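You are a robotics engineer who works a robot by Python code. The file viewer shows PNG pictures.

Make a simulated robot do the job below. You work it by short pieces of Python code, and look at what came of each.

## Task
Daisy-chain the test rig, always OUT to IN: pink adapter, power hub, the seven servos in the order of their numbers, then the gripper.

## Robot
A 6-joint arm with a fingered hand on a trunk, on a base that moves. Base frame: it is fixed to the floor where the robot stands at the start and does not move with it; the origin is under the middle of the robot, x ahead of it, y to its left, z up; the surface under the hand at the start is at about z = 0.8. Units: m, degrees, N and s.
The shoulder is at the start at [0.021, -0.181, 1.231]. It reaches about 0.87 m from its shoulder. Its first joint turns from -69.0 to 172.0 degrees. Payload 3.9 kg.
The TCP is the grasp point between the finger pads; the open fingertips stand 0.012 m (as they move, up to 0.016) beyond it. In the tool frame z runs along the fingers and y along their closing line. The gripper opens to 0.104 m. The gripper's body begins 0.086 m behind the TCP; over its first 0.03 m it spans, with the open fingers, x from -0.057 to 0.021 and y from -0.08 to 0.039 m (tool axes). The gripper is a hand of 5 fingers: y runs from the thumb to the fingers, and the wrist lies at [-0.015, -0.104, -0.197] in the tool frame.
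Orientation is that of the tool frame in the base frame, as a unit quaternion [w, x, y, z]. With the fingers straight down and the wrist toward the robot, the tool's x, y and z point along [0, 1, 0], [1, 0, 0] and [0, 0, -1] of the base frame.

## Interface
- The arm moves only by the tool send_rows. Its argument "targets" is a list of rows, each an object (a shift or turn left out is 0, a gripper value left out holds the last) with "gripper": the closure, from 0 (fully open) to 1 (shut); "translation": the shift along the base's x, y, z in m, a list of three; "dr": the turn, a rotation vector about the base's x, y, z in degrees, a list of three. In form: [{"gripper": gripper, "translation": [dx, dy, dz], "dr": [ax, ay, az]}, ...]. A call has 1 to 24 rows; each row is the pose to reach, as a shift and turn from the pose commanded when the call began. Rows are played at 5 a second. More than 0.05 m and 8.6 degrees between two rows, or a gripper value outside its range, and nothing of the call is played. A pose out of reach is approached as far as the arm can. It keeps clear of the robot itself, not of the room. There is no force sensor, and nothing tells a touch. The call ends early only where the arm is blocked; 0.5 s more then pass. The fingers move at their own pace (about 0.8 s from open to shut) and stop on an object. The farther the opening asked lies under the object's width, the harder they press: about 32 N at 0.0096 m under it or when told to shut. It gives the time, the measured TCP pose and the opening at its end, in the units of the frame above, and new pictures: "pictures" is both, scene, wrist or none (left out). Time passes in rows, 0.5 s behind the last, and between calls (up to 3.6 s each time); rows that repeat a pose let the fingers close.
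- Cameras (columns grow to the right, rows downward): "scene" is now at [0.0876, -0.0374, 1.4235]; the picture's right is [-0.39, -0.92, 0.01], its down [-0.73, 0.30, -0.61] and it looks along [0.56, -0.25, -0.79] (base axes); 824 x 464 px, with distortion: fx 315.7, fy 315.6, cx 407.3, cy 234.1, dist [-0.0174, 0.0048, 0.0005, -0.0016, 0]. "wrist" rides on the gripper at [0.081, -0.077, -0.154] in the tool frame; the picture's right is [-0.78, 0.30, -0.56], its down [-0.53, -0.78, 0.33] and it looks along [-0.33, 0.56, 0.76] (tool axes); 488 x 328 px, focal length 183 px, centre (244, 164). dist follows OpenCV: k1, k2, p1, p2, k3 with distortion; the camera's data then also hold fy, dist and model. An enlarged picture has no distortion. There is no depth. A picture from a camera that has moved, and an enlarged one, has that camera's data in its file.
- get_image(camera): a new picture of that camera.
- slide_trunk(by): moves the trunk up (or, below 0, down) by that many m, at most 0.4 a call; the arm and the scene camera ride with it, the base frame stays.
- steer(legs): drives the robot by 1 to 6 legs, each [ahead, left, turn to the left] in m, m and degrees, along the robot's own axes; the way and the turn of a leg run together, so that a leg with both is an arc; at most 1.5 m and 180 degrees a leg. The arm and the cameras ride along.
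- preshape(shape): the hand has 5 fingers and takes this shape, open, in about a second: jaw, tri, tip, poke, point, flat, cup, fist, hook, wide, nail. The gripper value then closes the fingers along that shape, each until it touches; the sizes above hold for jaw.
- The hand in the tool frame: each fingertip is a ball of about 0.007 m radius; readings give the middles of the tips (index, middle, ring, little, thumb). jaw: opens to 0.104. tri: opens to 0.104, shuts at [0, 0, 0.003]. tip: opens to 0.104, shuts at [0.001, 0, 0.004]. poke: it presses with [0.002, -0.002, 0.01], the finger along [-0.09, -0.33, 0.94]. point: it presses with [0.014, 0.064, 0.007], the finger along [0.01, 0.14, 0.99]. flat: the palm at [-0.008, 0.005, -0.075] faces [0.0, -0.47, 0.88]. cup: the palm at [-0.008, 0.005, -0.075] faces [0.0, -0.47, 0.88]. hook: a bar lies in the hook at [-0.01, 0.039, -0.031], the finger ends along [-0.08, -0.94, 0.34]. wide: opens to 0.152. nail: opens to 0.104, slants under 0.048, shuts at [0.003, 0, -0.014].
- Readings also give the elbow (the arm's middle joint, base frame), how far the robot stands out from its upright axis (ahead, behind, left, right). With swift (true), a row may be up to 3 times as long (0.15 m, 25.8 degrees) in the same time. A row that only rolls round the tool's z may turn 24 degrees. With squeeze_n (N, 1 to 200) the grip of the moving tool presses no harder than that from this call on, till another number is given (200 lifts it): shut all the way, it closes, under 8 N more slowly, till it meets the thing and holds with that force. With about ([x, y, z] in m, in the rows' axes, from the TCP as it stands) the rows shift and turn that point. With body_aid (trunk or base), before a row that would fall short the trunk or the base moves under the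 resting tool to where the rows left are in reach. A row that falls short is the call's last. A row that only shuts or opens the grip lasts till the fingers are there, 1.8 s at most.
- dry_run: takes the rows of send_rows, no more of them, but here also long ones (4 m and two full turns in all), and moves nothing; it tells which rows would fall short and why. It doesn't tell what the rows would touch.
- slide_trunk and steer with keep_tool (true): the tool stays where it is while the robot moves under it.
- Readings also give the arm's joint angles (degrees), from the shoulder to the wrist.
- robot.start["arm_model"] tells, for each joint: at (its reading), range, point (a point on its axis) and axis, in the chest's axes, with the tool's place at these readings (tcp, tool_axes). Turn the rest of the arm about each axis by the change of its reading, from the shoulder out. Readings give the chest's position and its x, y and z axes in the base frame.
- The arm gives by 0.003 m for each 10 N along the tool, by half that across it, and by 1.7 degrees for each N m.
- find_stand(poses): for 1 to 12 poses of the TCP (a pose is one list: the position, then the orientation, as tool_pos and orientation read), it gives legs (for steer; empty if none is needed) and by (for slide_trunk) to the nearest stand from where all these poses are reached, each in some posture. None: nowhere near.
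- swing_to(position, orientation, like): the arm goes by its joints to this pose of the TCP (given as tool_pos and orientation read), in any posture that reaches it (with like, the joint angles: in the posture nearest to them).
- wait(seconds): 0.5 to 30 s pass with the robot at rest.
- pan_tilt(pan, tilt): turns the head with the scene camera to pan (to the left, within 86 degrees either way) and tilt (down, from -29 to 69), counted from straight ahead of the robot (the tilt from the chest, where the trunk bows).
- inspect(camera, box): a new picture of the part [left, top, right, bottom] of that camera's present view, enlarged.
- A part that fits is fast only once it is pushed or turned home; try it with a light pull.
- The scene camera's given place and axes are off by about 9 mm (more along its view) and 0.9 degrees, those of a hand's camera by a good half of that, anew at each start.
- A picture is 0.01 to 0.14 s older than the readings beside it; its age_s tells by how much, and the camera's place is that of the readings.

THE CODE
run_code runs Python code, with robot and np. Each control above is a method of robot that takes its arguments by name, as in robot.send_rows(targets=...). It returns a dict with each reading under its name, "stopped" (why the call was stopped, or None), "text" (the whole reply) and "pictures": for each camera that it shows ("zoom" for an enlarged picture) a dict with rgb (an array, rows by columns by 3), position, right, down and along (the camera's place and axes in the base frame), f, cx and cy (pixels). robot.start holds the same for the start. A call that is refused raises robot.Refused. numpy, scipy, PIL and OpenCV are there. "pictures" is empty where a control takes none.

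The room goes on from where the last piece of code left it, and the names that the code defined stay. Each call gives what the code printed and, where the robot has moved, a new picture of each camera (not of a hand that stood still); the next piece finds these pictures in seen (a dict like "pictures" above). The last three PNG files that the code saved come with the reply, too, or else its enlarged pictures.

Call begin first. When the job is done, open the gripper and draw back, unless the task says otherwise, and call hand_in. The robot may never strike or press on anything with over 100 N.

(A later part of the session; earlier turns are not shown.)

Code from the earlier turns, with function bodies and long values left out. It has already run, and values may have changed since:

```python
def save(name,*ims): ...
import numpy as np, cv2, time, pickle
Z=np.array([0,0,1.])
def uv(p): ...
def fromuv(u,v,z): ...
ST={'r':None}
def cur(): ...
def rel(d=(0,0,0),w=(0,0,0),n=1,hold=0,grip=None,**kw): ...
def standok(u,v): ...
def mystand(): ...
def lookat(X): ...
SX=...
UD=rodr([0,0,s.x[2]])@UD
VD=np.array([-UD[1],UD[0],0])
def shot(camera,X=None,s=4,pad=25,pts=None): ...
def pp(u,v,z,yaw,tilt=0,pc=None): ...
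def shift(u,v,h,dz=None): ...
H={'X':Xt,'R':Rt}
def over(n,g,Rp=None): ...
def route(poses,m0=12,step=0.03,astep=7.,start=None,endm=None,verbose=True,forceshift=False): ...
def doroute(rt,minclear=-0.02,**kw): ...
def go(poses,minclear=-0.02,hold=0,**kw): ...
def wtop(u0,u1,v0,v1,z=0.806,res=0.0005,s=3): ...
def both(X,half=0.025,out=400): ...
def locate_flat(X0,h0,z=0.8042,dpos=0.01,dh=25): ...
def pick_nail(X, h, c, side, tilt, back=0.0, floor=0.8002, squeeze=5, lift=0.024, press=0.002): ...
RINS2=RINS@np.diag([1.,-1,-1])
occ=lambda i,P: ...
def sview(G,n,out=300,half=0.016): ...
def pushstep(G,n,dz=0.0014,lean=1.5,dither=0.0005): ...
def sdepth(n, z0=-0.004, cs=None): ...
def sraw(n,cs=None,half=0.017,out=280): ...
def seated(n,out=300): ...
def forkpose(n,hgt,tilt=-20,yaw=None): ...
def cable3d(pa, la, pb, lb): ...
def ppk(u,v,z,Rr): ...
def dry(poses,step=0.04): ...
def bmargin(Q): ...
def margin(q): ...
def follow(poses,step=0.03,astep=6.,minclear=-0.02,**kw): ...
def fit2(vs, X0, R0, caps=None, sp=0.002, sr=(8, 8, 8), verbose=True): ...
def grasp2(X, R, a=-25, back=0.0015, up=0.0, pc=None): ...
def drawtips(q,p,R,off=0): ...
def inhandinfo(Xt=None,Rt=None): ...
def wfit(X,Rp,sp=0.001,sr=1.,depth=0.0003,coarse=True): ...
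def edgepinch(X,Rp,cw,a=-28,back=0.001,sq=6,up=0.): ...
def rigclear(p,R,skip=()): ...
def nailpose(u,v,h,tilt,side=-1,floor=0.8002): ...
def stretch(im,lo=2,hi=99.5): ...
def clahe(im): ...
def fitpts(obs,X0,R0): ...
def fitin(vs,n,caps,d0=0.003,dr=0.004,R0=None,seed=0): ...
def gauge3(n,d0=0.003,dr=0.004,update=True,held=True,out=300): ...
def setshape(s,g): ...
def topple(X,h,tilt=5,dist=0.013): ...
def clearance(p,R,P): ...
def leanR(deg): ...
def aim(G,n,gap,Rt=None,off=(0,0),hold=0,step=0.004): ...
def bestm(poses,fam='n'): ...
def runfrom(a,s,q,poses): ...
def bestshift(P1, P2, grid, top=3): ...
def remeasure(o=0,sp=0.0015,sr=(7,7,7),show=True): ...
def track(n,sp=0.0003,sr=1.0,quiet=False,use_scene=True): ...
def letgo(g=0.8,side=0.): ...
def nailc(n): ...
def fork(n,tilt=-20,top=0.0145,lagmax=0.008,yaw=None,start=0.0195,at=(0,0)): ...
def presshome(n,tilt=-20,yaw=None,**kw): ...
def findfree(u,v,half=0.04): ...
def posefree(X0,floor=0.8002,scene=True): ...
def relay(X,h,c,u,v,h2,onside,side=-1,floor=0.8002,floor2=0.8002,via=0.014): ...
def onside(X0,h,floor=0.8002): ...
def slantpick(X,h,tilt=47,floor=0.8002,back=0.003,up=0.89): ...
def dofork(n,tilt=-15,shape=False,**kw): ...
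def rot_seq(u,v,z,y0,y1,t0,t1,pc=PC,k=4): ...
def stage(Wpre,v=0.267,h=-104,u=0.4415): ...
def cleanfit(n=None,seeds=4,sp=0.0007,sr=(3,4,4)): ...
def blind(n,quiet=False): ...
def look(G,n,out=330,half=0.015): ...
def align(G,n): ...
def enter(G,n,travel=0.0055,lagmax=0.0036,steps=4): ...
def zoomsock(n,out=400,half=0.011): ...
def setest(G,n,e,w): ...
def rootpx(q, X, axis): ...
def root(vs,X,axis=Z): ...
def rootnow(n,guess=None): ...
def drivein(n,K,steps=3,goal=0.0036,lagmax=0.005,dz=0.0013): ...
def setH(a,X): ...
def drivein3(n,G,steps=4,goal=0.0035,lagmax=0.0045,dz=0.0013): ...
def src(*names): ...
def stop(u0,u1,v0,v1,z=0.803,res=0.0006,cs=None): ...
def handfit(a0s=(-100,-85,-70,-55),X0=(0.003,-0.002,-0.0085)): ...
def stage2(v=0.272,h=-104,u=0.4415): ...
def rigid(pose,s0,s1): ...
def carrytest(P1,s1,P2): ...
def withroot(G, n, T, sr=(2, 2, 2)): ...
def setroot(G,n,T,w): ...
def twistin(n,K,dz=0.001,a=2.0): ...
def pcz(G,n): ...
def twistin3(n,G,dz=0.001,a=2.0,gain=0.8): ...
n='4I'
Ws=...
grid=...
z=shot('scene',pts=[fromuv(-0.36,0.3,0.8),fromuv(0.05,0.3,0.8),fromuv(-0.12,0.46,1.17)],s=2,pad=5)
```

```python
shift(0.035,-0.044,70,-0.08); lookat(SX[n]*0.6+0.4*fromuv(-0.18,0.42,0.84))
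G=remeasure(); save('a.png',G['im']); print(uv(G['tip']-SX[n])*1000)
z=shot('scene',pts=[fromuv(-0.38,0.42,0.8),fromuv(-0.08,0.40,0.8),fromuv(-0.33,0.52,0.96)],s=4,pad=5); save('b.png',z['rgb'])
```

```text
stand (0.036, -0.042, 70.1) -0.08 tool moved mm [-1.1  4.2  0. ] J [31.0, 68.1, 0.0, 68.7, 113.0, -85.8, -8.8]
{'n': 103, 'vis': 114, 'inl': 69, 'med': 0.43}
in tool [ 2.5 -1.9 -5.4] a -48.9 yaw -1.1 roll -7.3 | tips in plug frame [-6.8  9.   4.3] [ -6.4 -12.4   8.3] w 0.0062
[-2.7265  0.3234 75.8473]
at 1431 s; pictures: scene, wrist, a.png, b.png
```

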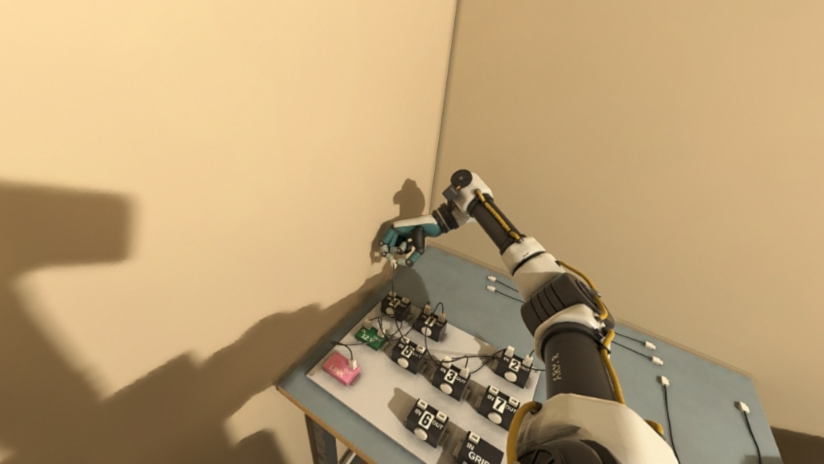

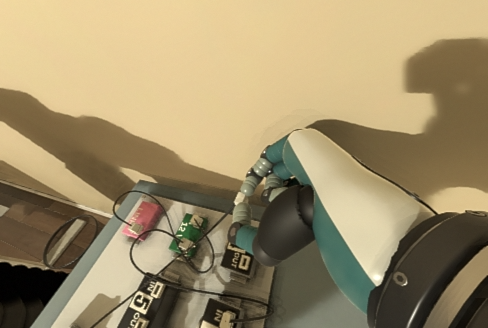

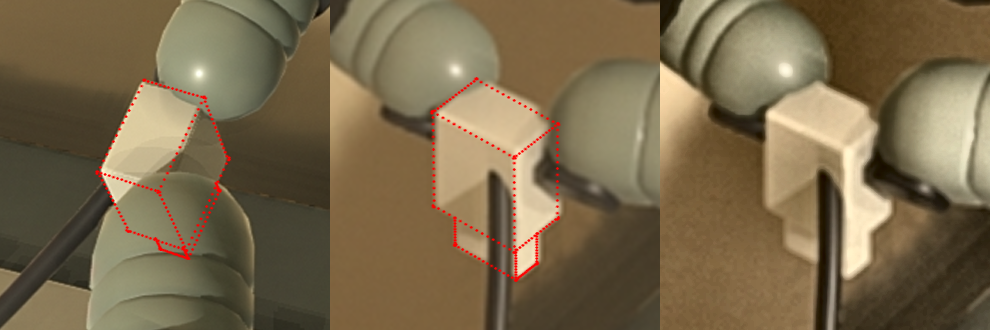

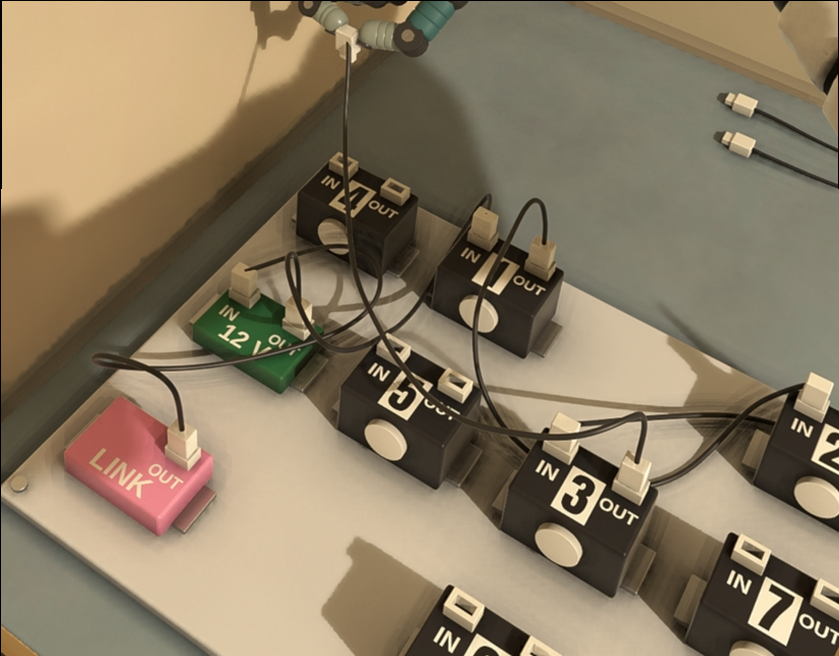

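```python
def rigshot(s=4,pts=None):
    pts=pts or [fromuv(-0.38,0.40,0.8),fromuv(-0.06,0.40,0.8),fromuv(-0.33,0.54,0.93)]
    return shot('scene',pts=pts,s=s,pad=5)['rgb']
W=[pp(-0.33,0.53,1.02,169,-30),pp(-0.32,0.59,1.05,169,-22)]
rt=route(W,m0=10)
if rt and all(a[0]=='move' for a in rt['acts']):
    doroute(rt,hold=2); save('b.png',rigshot())
```

```text
route [('move', 0, 6, 19)] end q [47, 71, 0, 72, 93, -95, -10] (0.028, 'index-lwall')
at 1433 s; pictures: scene, wrist, b.png
```

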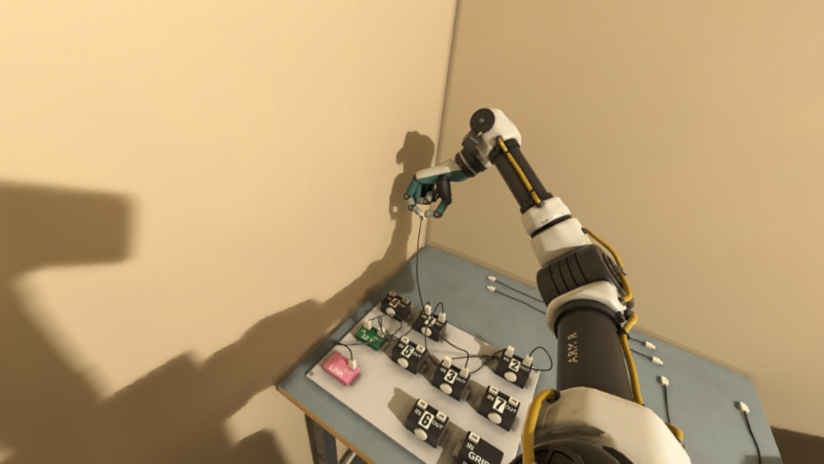

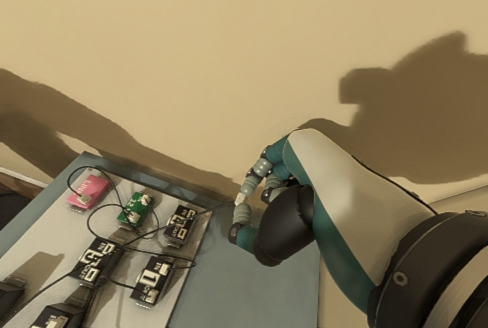

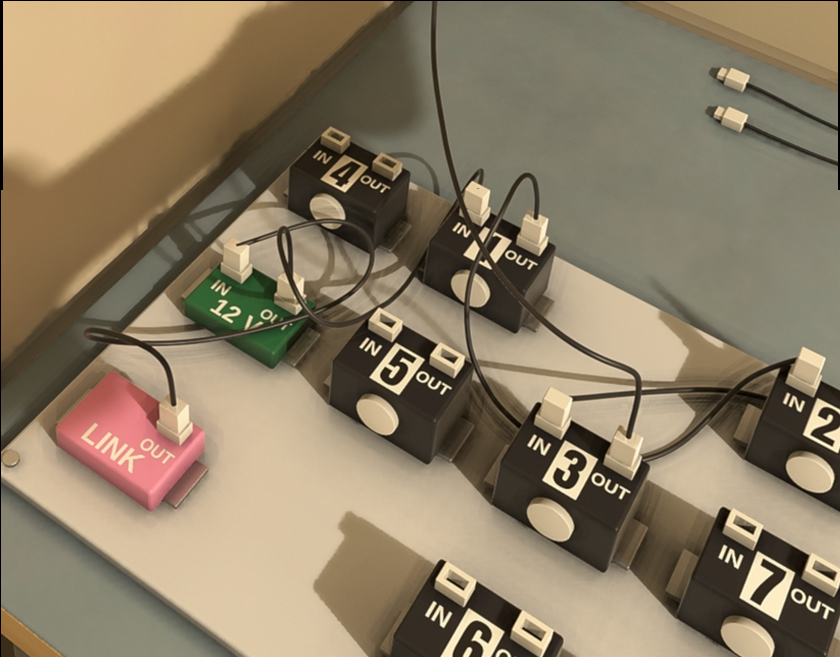

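```python
follow([pp(-0.33,0.585,0.965,169,-38)],step=0.02,hold=2); a=rigshot(); 
z=shot('wrist',pts=[fromuv(-0.36,0.40,0.85),fromuv(-0.12,0.40,0.85),fromuv(-0.33,0.56,0.86)],s=2,pad=5); save('b.png',a,z['rgb'])
```

```text
at 1435 s; pictures: scene, wrist, b.png
```

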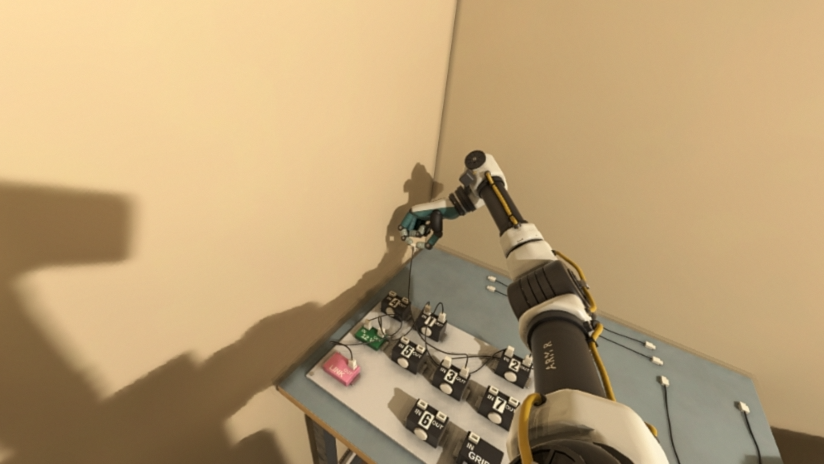

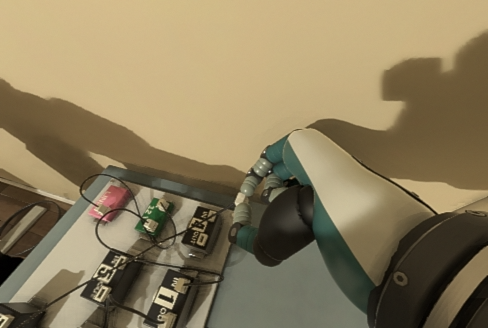

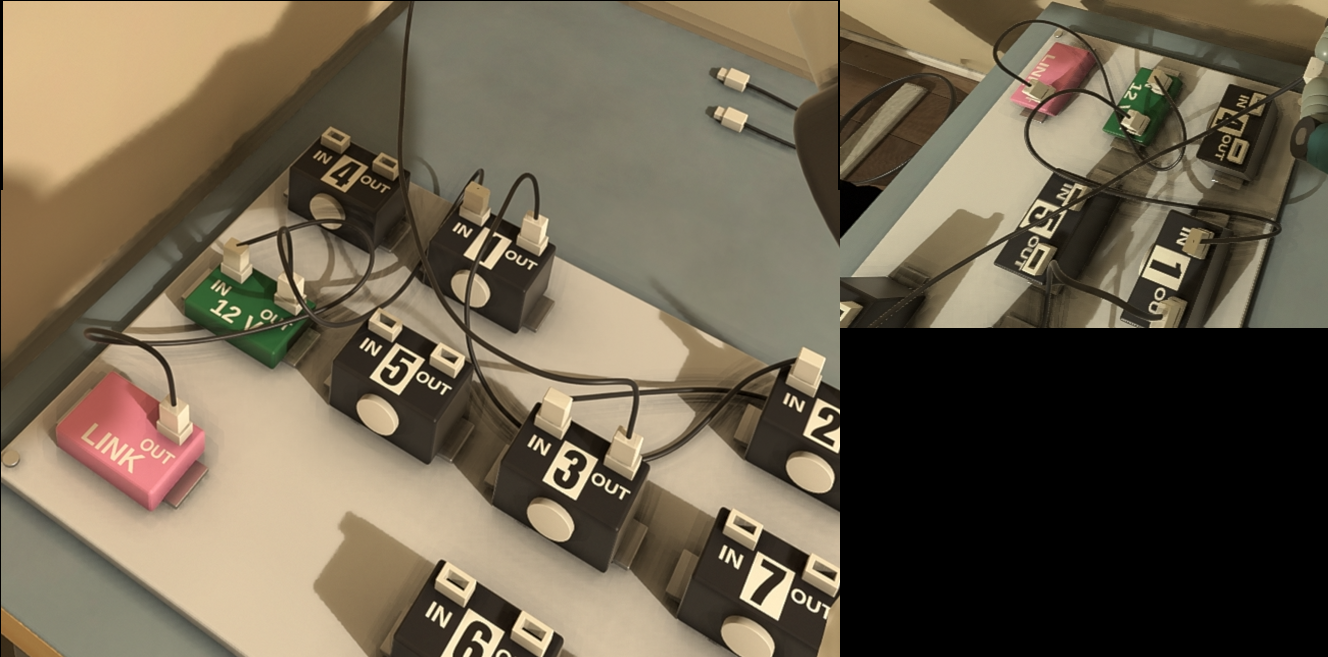

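```python
po,Ro=over(n,0.035,RINS2)
follow([(po+0.045*VD-0.004*UD,Ro)],step=0.02,hold=2); a=rigshot(); 
z=shot('wrist',pts=[fromuv(-0.36,0.40,0.85),fromuv(-0.18,0.42,0.85),fromuv(-0.33,0.56,0.86)],s=2,pad=5); save('b.png',a,z['rgb'])
```

```text
Traceback (most recent call last):
  File "code299", line 2, in <module>
    follow([(po+0.045*VD-0.004*UD,Ro)],step=0.02,hold=2); a=rigshot();
    ~~~~~~^^^^^^^^^^^^^^^^^^^^^^^^^^^^^^^^^^^^^^^^^^^^^^
RuntimeError: {'ok': False, 'at': 2, 'n': 4, 'q': array([  64.,   54.,    0.,   30.,   84., -108.,  -31.]), 'e': np.float64(0.018767493051525672)}
at 1435 s; pictures: none, as the robot has not moved
```

```python
follow([pp(-0.34,0.568,0.905,169,-36)],step=0.02,hold=2); a=rigshot(); 
z=shot('wrist',pts=[fromuv(-0.36,0.40,0.85),fromuv(-0.18,0.42,0.85),fromuv(-0.33,0.56,0.86)],s=2,pad=5); save('b.png',a,z['rgb'])
```

```text
at 1436 s; pictures: scene, wrist, b.png
```

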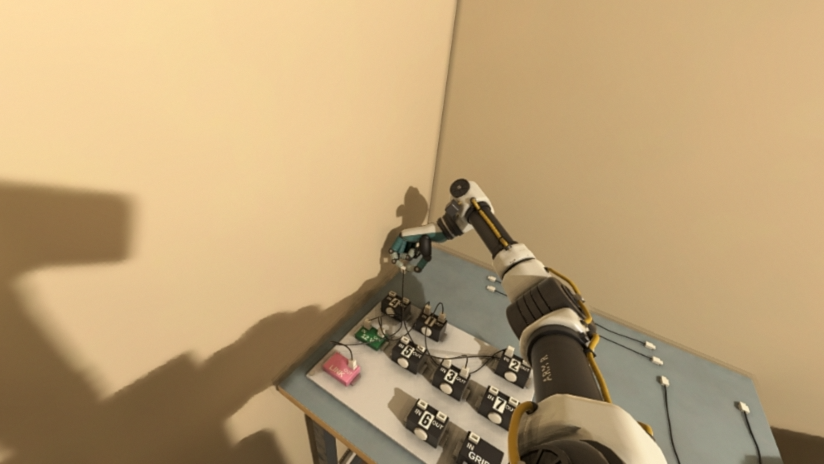

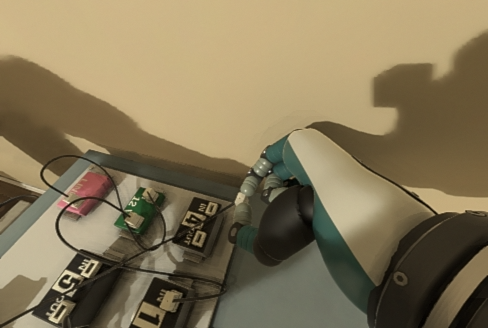

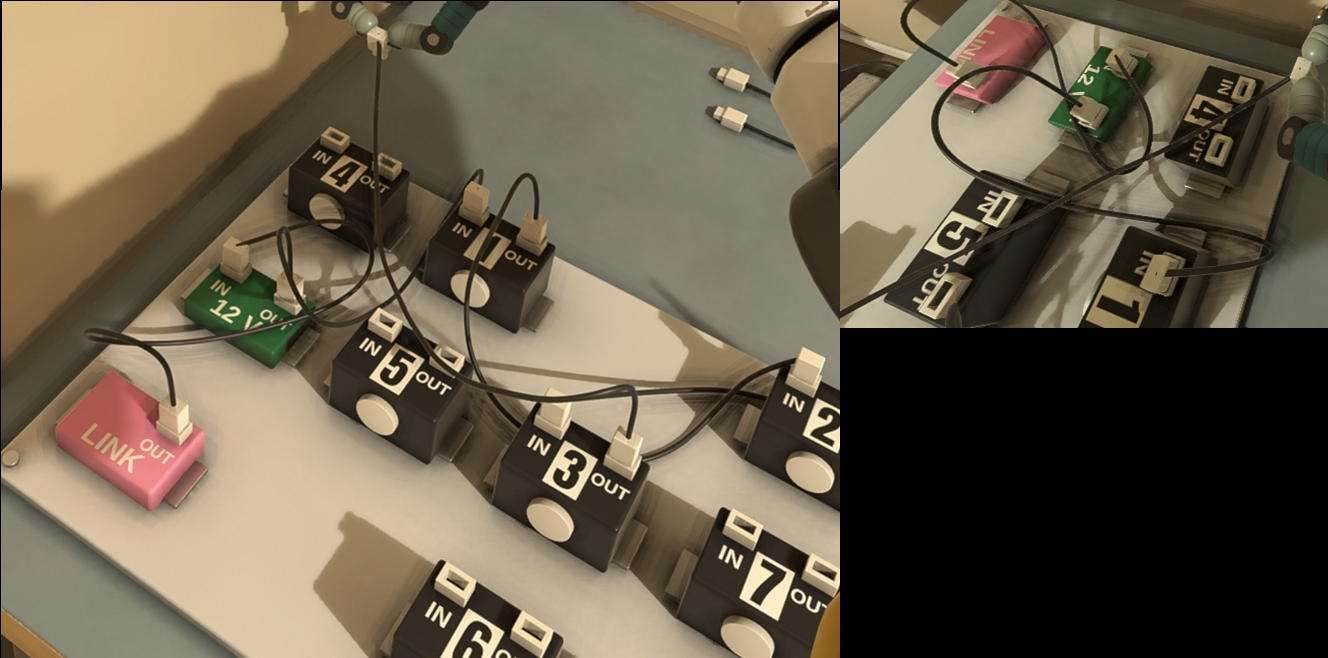

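```python
po,Ro=over(n,0.04,RINS2)
follow([(po-0.012*VD-0.004*UD,Ro),over(n,0.018,RINS2)],step=0.015,hold=1); a=rigshot(); 
z=shot('wrist',pts=[fromuv(-0.36,0.40,0.85),fromuv(-0.18,0.42,0.85),fromuv(-0.33,0.56,0.86)],s=2,pad=5); save('b.png',a,z['rgb'])
G=remeasure(); save('a.png',G['im']); print(uv(G['tip']-SX[n])*1000)
```

```text
{'n': 103, 'vis': 117, 'inl': 89, 'med': 0.22}
in tool [ 2.3 -2.2 -5.7] a -49.0 yaw -1.8 roll -2.0 | tips in plug frame [-6.9  8.7  4.7] [ -5.4 -13.    7.4] w 0.0063
[ 0.8056  1.8412 18.9715]
at 1438 s; pictures: scene, wrist, b.png, a.png
```

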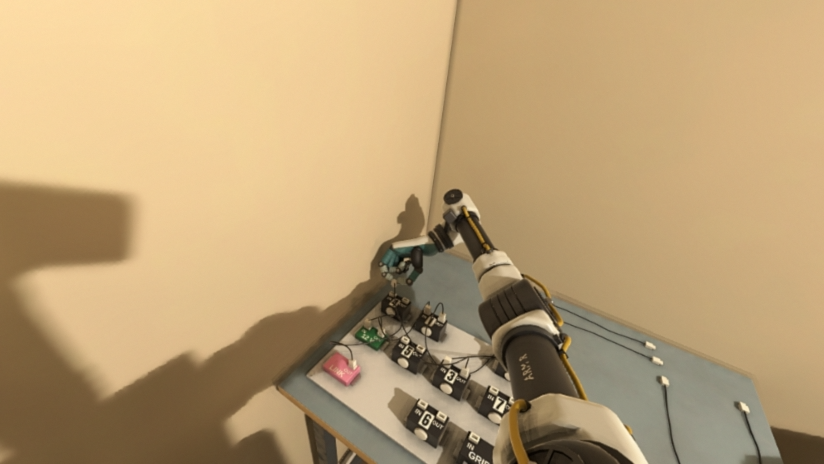

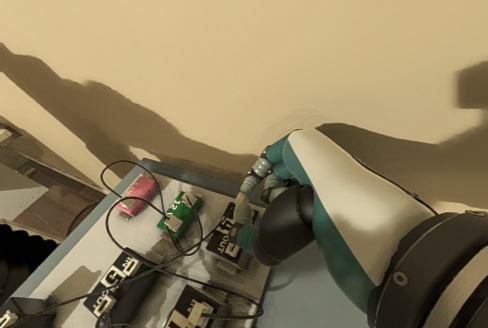

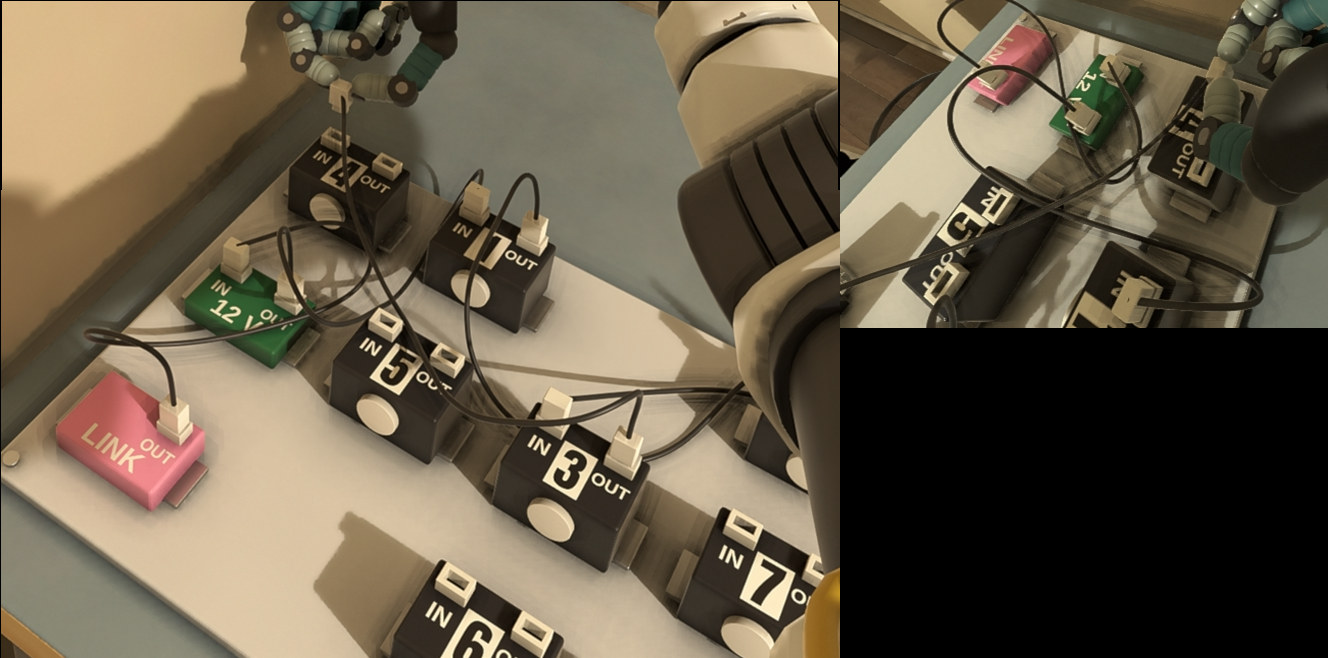

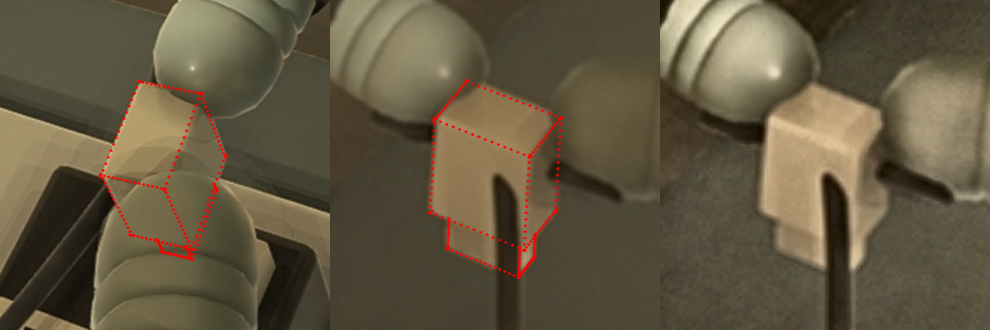

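```python
aim(G,n,0.008,leanR(1),hold=1); G=cleanfit(n); save('a.png',G['im'])
```

```text
0.60 [-0.04 -0.84  8.13] [ 1.9  1.7 -0.1] {'n': 96, 'vis': 115, 'inl': 76, 'med': 0.21}
  0.60 [-0.04 -0.84  8.13] [ 1.9  1.7 -0.1] {'n': 96, 'vis': 115, 'inl': 76, 'med': 0.21}
  0.59 [-0.03 -0.85  8.13] [ 1.9  1.6 -0.2] {'n': 97, 'vis': 115, 'inl': 75, 'med': 0.22}
  0.58 [-0.04 -0.85  8.13] [ 1.9  1.7 -0.1] {'n': 96, 'vis': 115, 'inl': 74, 'med': 0.22}
in tool [ 2.  -2.3 -5.5] a -50.2 yaw -0.3 roll -2.4 | tips in plug frame [-6.9  9.1  4.8] [ -5.9 -12.7   7.6] w 0.0063
at 1439 s; pictures: scene, wrist, a.png
```

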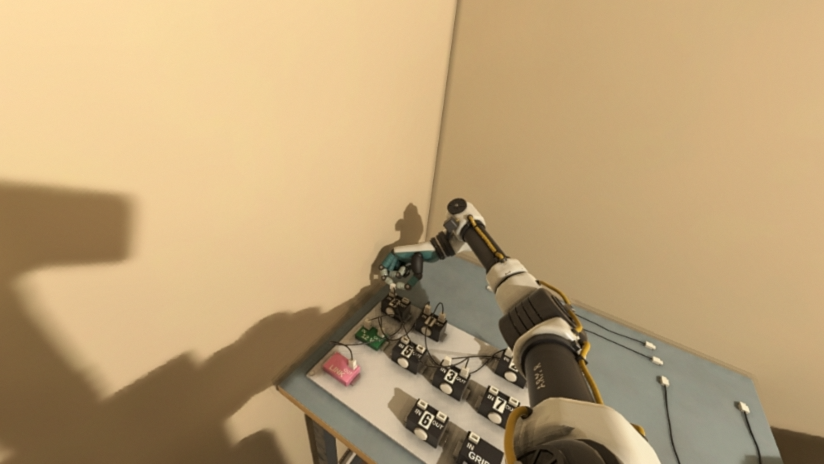

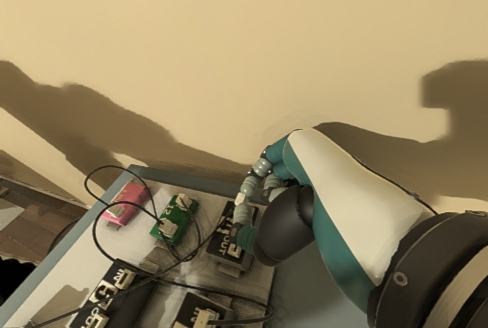

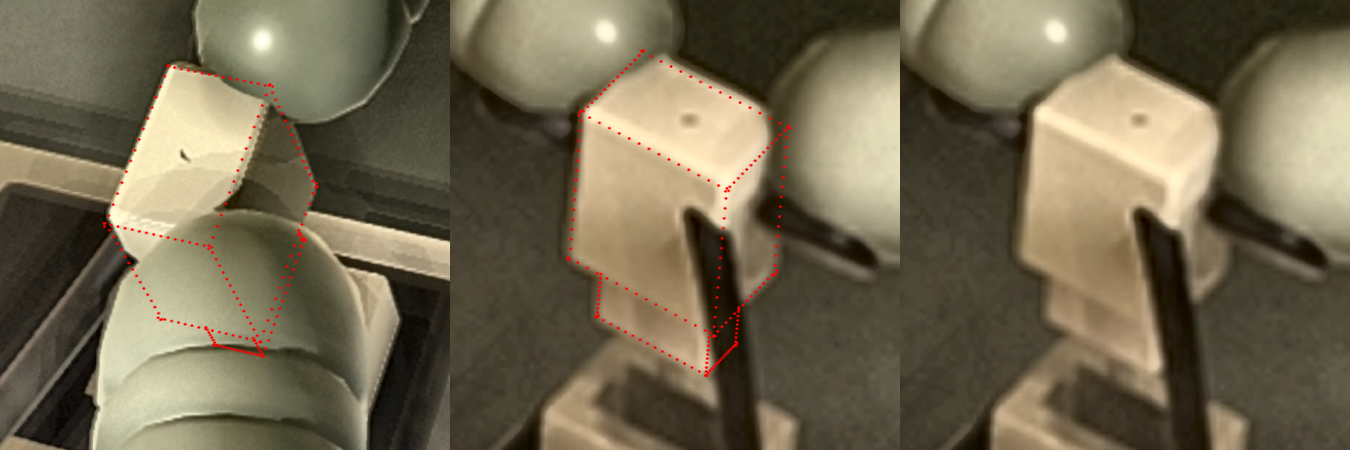

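```python
aim(G,n,0.0035,leanR(1),hold=0); G=blind(n); G=align(G,n); save('a.png',G['im'])
```

```text
4I nose [-0.08  0.66  2.77] rot [ 1.2  0.2 -0.2] (13, 0.1)
4I nose [0.69 0.46 1.57] rot [ 1.2  0.2 -0.2] (13, 0.09)
4I nose [-0.34  0.16  1.17] rot [ 1.2  0.2 -0.2] (13, 0.07)
4I nose [-0.37  0.16  1.25] rot [ 1.2  0.2 -0.2] (13, 0.08)
at 1441 s; pictures: scene, wrist, a.png
```

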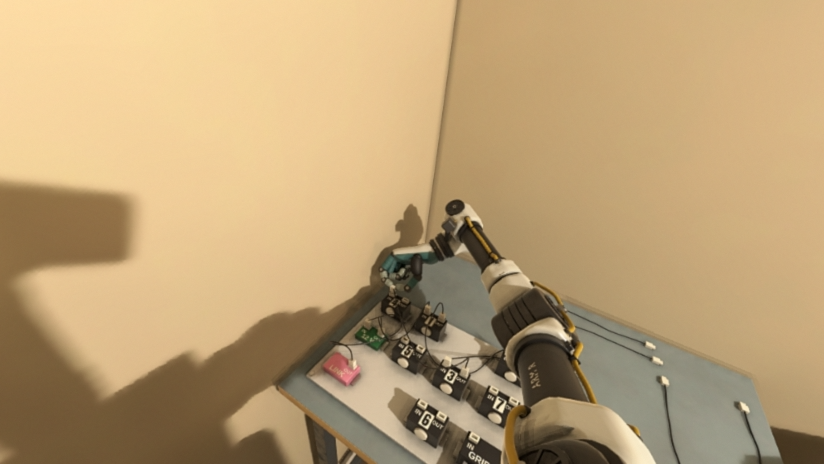

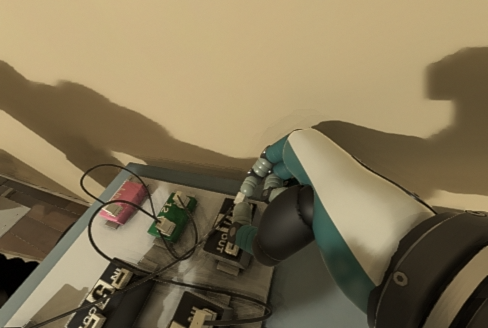

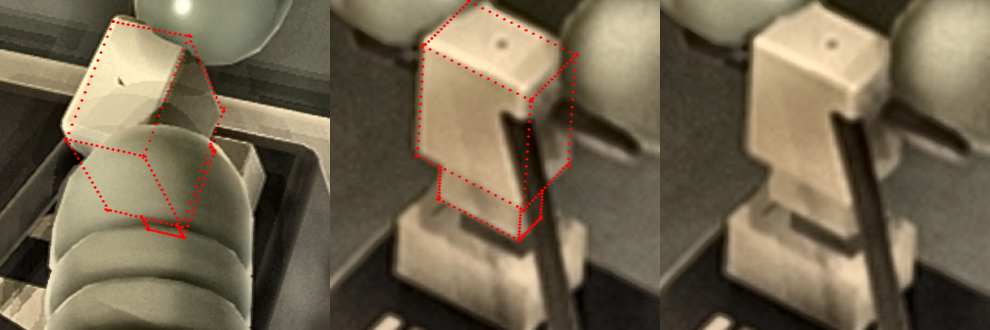

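```python
G=enter(G,n,steps=1); save('a.png',G['seq']); save('b.png',G['im'])
```

```text
4I nose [ 0.24 -0.63 -0.74] rot [ 1.2  0.2 -0.1] (13, 0.1)
      lag 0.7
4I nose [ 0.12  0.74 -2.4 ] rot [ 1.2  0.2 -0.1] (13, 0.09)
      lag 0.5
4I depth 0.6 rot [-0.7 -0.2 -4. ] q 0.58 w 0.0066 pinch [ 2.   6.3 17.4]
at 1444 s; pictures: scene, wrist, a.png, b.png
```

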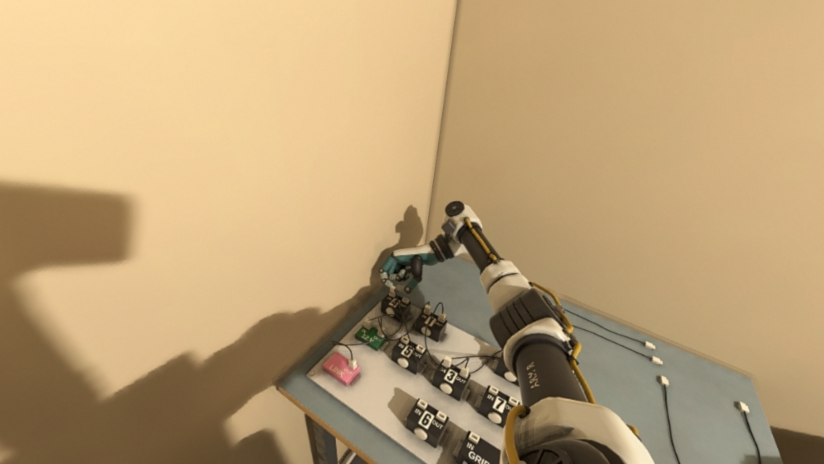

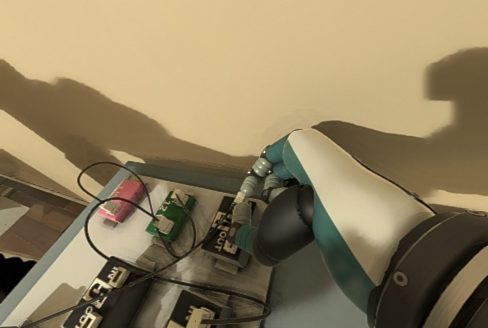

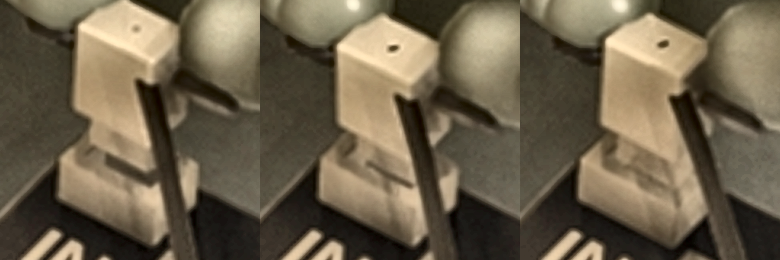

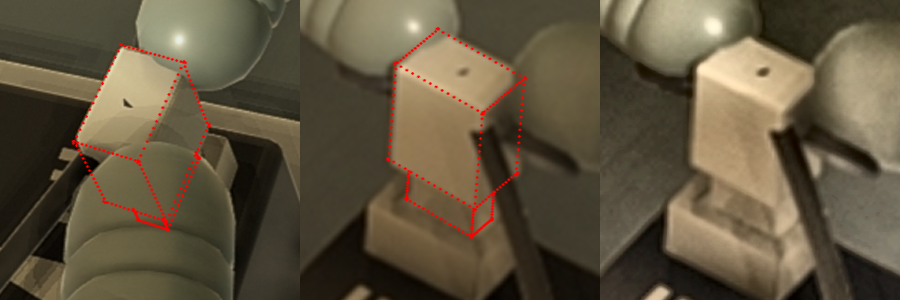

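```python
rel(w=(0,0,3.0),n=1,about=(SX[n]-G['p']).tolist()); G=gauge3(n,d0=0.001,dr=0.002,update=False); ims=[]
for k in range(3):
    G=twistin3(n,G,0.0012,2.0,gain=0.55); ims.append(G['pic'])
    if G['d']>0.0035 or H['lag']>0.0058 or G['q']<0.5: break
save('a.png',*ims); save('b.png',G['im'])
```

```text
4I depth 0.9 rot [-2.  -2.9 -1.5] q 0.75 w 0.0052 pinch [ 1.6  6.5 17.3]
4I depth 1.4 rot [-0.1 -2.3 -2.2] q 0.73 w 0.0053 pinch [ 0.8  6.1 16.2]
     lag 0.6
4I depth 1.8 rot [ 1.5  0.1 -2.9] q 0.71 w 0.0055 pinch [ 1.7  5.8 15.6]
     lag 1.2
4I depth 2.3 rot [-0.4 -1.  -2.6] q 0.74 w 0.0056 pinch [ 1.2  6.3 14.6]
     lag 1.4
at 1448 s; pictures: scene, wrist, a.png, b.png
```

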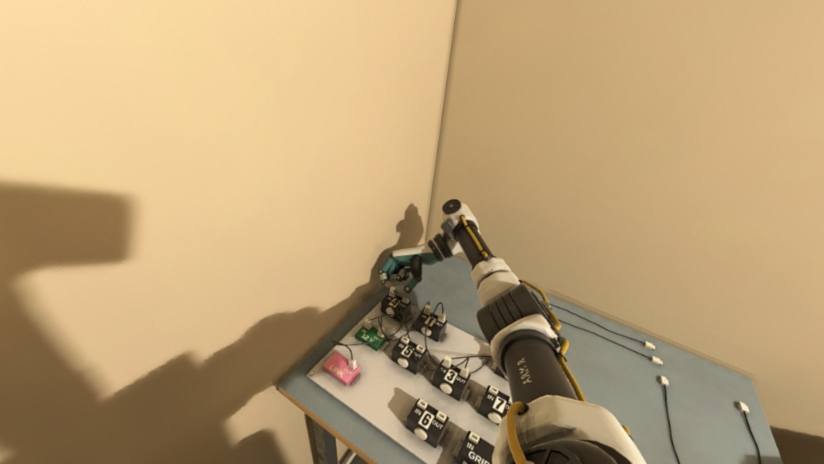

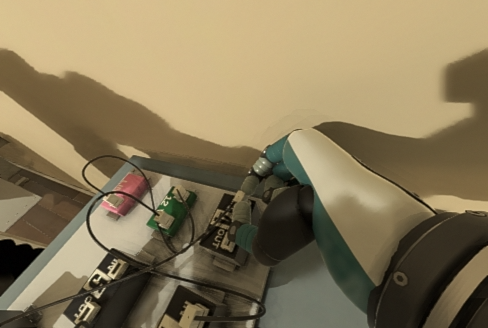

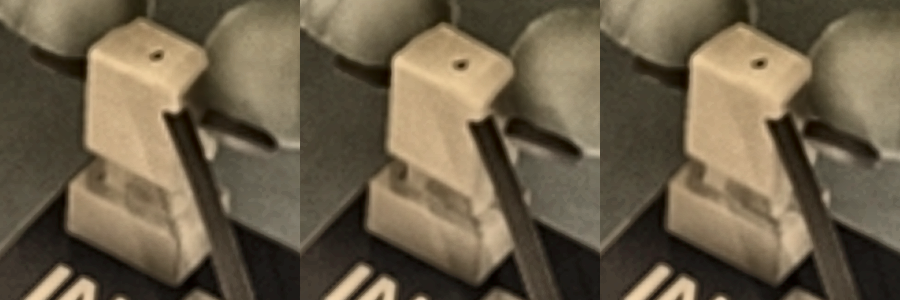

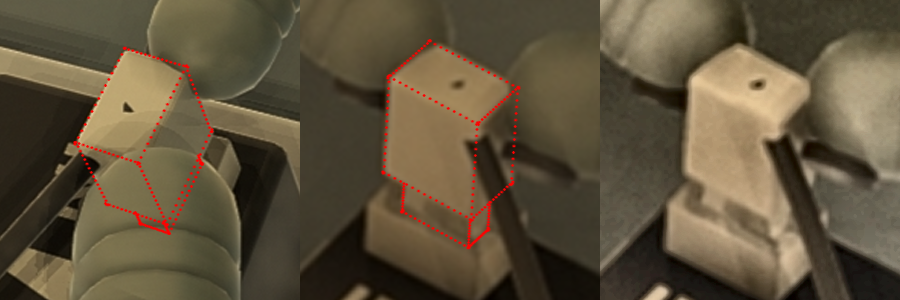

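```python
ims=[]
for k in range(4):
    G=twistin3(n,G,0.0012,2.0,gain=0.55); ims.append(G['pic'])
    if G['d']>0.0037 or H['lag']>0.0058 or G['q']<0.5 or pcz(G,n)<0.0105: break
save('a.png',*ims); save('b.png',G['im'])
```

```text
4I depth 2.7 rot [-0.4  0.5 -3.6] q 0.75 w 0.0061 pinch [ 1.7  6.5 13.6]
     lag 1.6
4I depth 3.2 rot [-0.4  0.6 -0.7] q 0.76 w 0.0065 pinch [ 1.5  6.7 12.9]
     lag 2.2
4I depth 3.7 rot [ 0.   0.3 -1. ] q 0.75 w 0.0064 pinch [ 1.6  6.6 11.4]
     lag 1.9
4I depth 4.8 rot [-0.1  0.  -0.5] q 0.70 w 0.0064 pinch [ 1.5  6.8 10.1]
     lag 1.8
at 1452 s; pictures: scene, wrist, a.png, b.png
```

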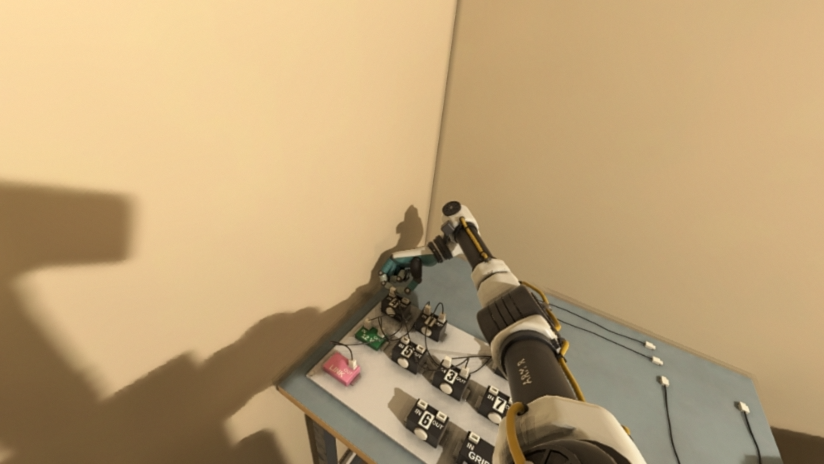

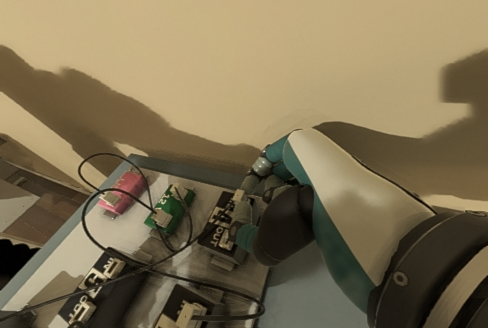

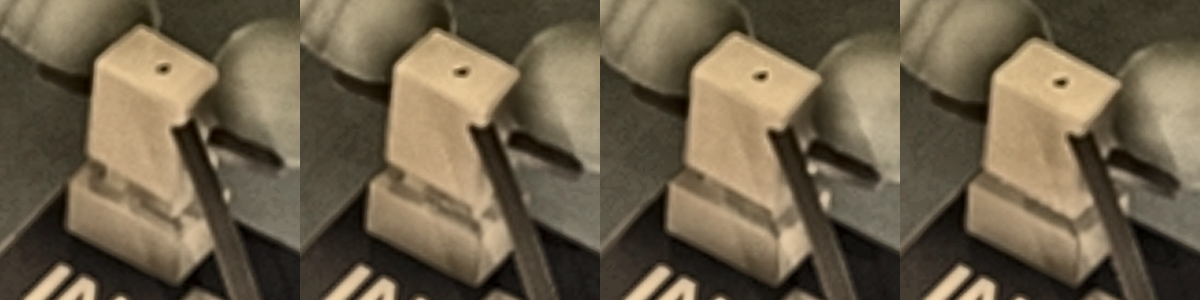

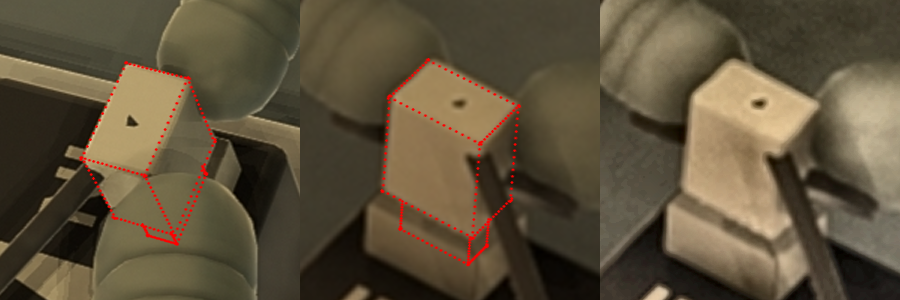

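```python
letgo(0.8); im=dofork(n,start=0.018); save('a.png',im)
G=gauge3('3O',d0=0.0058,dr=0.002,held=False); save('b.png',G['im'])
```

```text
route [('move', 0, 6, 17)] end q [5, 76, 0, 92, 96, -55, -9] (0.023, 'palm-lwall')
fork [ 1.2 -0.6 17.5] 0.0022
    [-0.6  0.3 16.6] lag 1.1 0.0024
    [-0.4 -0.  16. ] lag 2.5 0.0032
    [-0.6  0.2 15.4] lag 3.9 0.0042
    [-0.3  1.5 13.9] lag 4.4 0.0034
    [-0.   0.8 14.3] lag 6.7 0.0045
    [ 0.6  0.8 14.2] lag 8.7 0.0055
4I depth 6.1 rot [-2.1  0.2 -0.6] q 0.67 w 0.0231 pinch [-0.5 23.6 51.5]
3O depth 5.3 rot [3.1 1.7 5.4] q 0.40 w 0.0231 pinch [-224.5  117.6   51.5]
at 1472 s; pictures: scene, wrist, a.png, b.png
```

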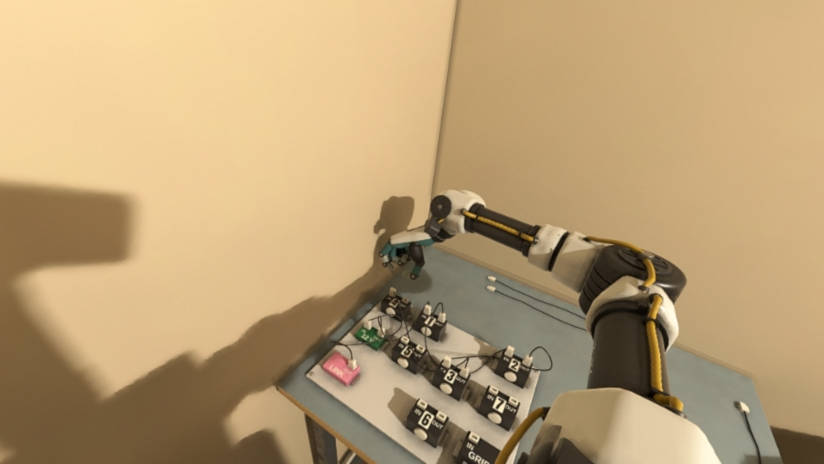

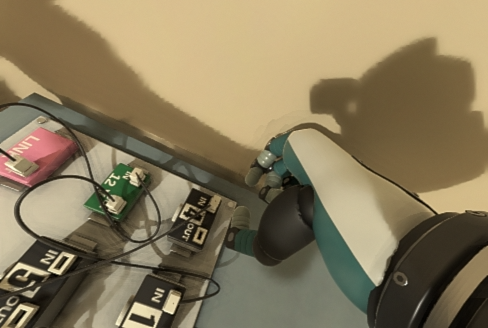

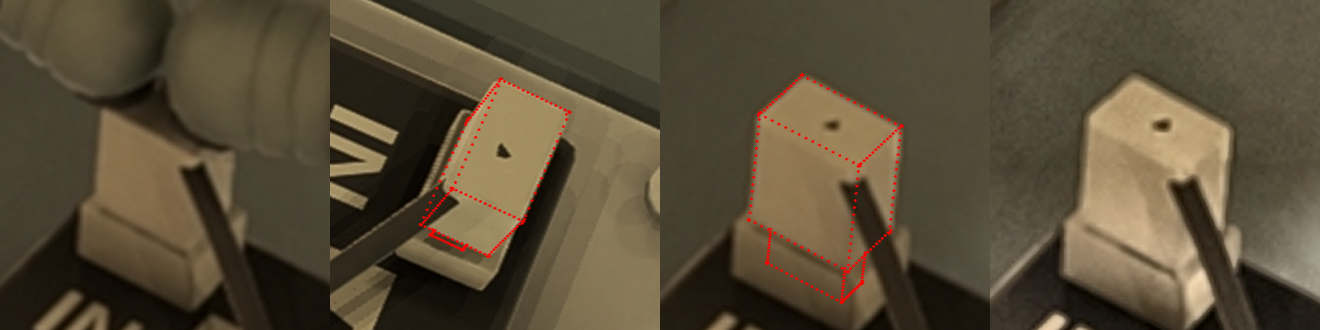

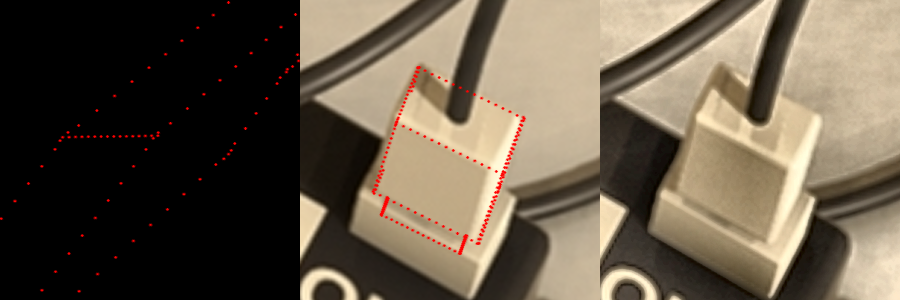

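```python
def viewpose(n,hgt=0.06,back=0.025):
    pt,Rt=forkpose(n,hgt,-15); return pt+back*VD,Rt
p,R=cur(); pv=viewpose('3O',0.07)
go([(p+0.04*Z,R),(pv[0]+0.03*Z,pv[1]),pv],m0=12,hold=1)
lookat(SX['3O']); K=rootnow('3O',SX['3O']+0.014*Z); G=gauge3('3O',d0=0.0058,dr=0.002,held=False); save('b.png',G['im'],K['im'])
```

```text
route [('move', 0, 2, 99), ('shift', (0.04, -0.04, 50.0, 0.1)), ('move', 2, 13, 33)] end q [-10, 57, 0, 107, 81, -57, -18] (0.027, 'index-lwall')
stand (0.037, -0.041, 50.3) 0.1 tool moved mm [-0.7  0.9  1. ] J [52.4, 20.2, 0.0, 39.2, 48.4, -76.2, -43.7]
root [-0.5  0.2 13.6] depth 6.4 res 0.01 [1.07, 1.17] pinch [-1.7 28.3 76.8] 0.0231
3O depth 5.4 rot [-1.7 -2.2  2.6] q 0.65 w 0.0231 pinch [-1.7 28.3 76.8]
at 1486 s; pictures: scene, wrist, b.png
```

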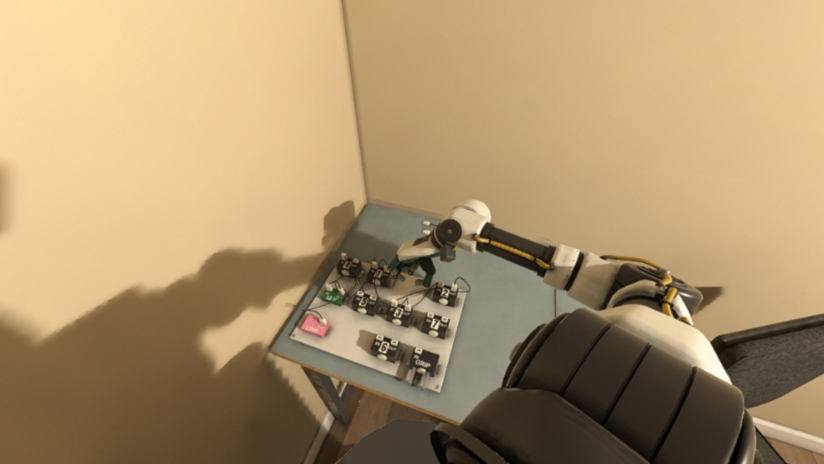

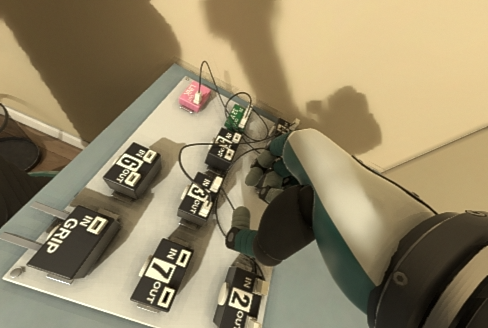

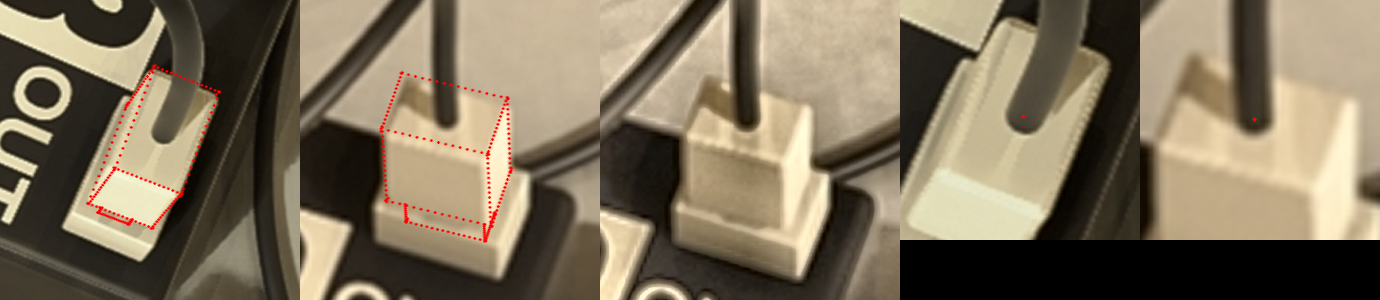

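```python
u_,v_,h_=0.246,0.686,-8
p,R=cur()
go([(p+0.04*Z,R),pp(0.1,0.58,0.96,165,0),pp(u_,v_,0.865,h_+180,5)],tail=[pp(u_,v_,0.808,h_+180,5)],m0=14,hold=2,minclear=0.0)
X,h,im,c=locate_flat(fromuv(u_,v_,0.804),h_); print(uv(X),h,ST['r']['grip_width'],rigclear(*nailpose(*uv(X)[:2],h,5)),clearance(*nailpose(*uv(X)[:2],h,5),np.array([[0,0,3.]]*6)))
c2,im2=wtop(0.18,0.32,0.63,0.80,z=0.804,res=0.0004,s=4); save('a.png',im,im2)
```

```text
route [('move', 0, 2, 99), ('shift', (0.16, -0.04, 40.0, 0.01)), ('move', 2, 18, 21)] end q [26, 55, 0, 44, 86, -74, -87] (0.024, 'thumb-table')
stand (0.158, -0.04, 40.2) 0.012 tool moved mm [0.7 0.3 2.8] J [34.7, 16.1, 0.0, 98.6, 50.1, -103.5, -15.5]
plug [243.5 687.  804.2] heading -7.1 {'n': 87, 'vis': 97, 'inl': 70, 'med': 0.4}
[0.2435 0.687  0.8042] -7.1063656591024165 0.0231 (0.0233, 'thumb-table') (0.024, 'thumb-table')
at 1496 s; pictures: scene, wrist, a.png
```

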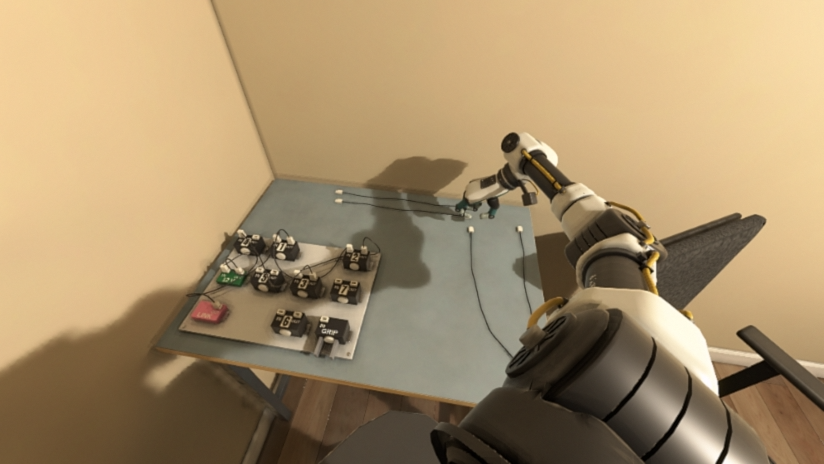

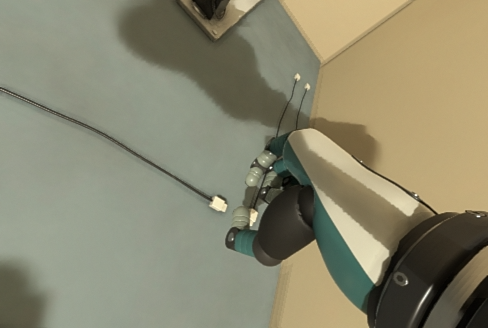

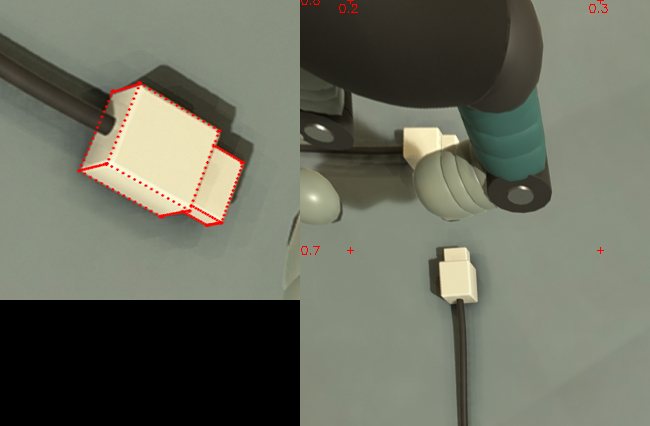

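```python
im=pick_nail(X,h,c,-1,5); rel(0.02*Z-0.005*VD,n=3,hold=2); 
p,R=cur(); vs,cr,cw=both(p+R@H['X'],0.04,400); save('a.png',im); save('b.png',cr[0]['rgb'],cr[1]['rgb'])
```

```text
down: read-target [-0.  -0.6 -0.1]
width [0.0077] 0.0078 [0.0029, 0.0106, -0.0144] [0.0023, -0.0131, -0.0147]
loc [None, (27, 0.07)]
at 1503 s; pictures: scene, wrist, a.png, b.png
```

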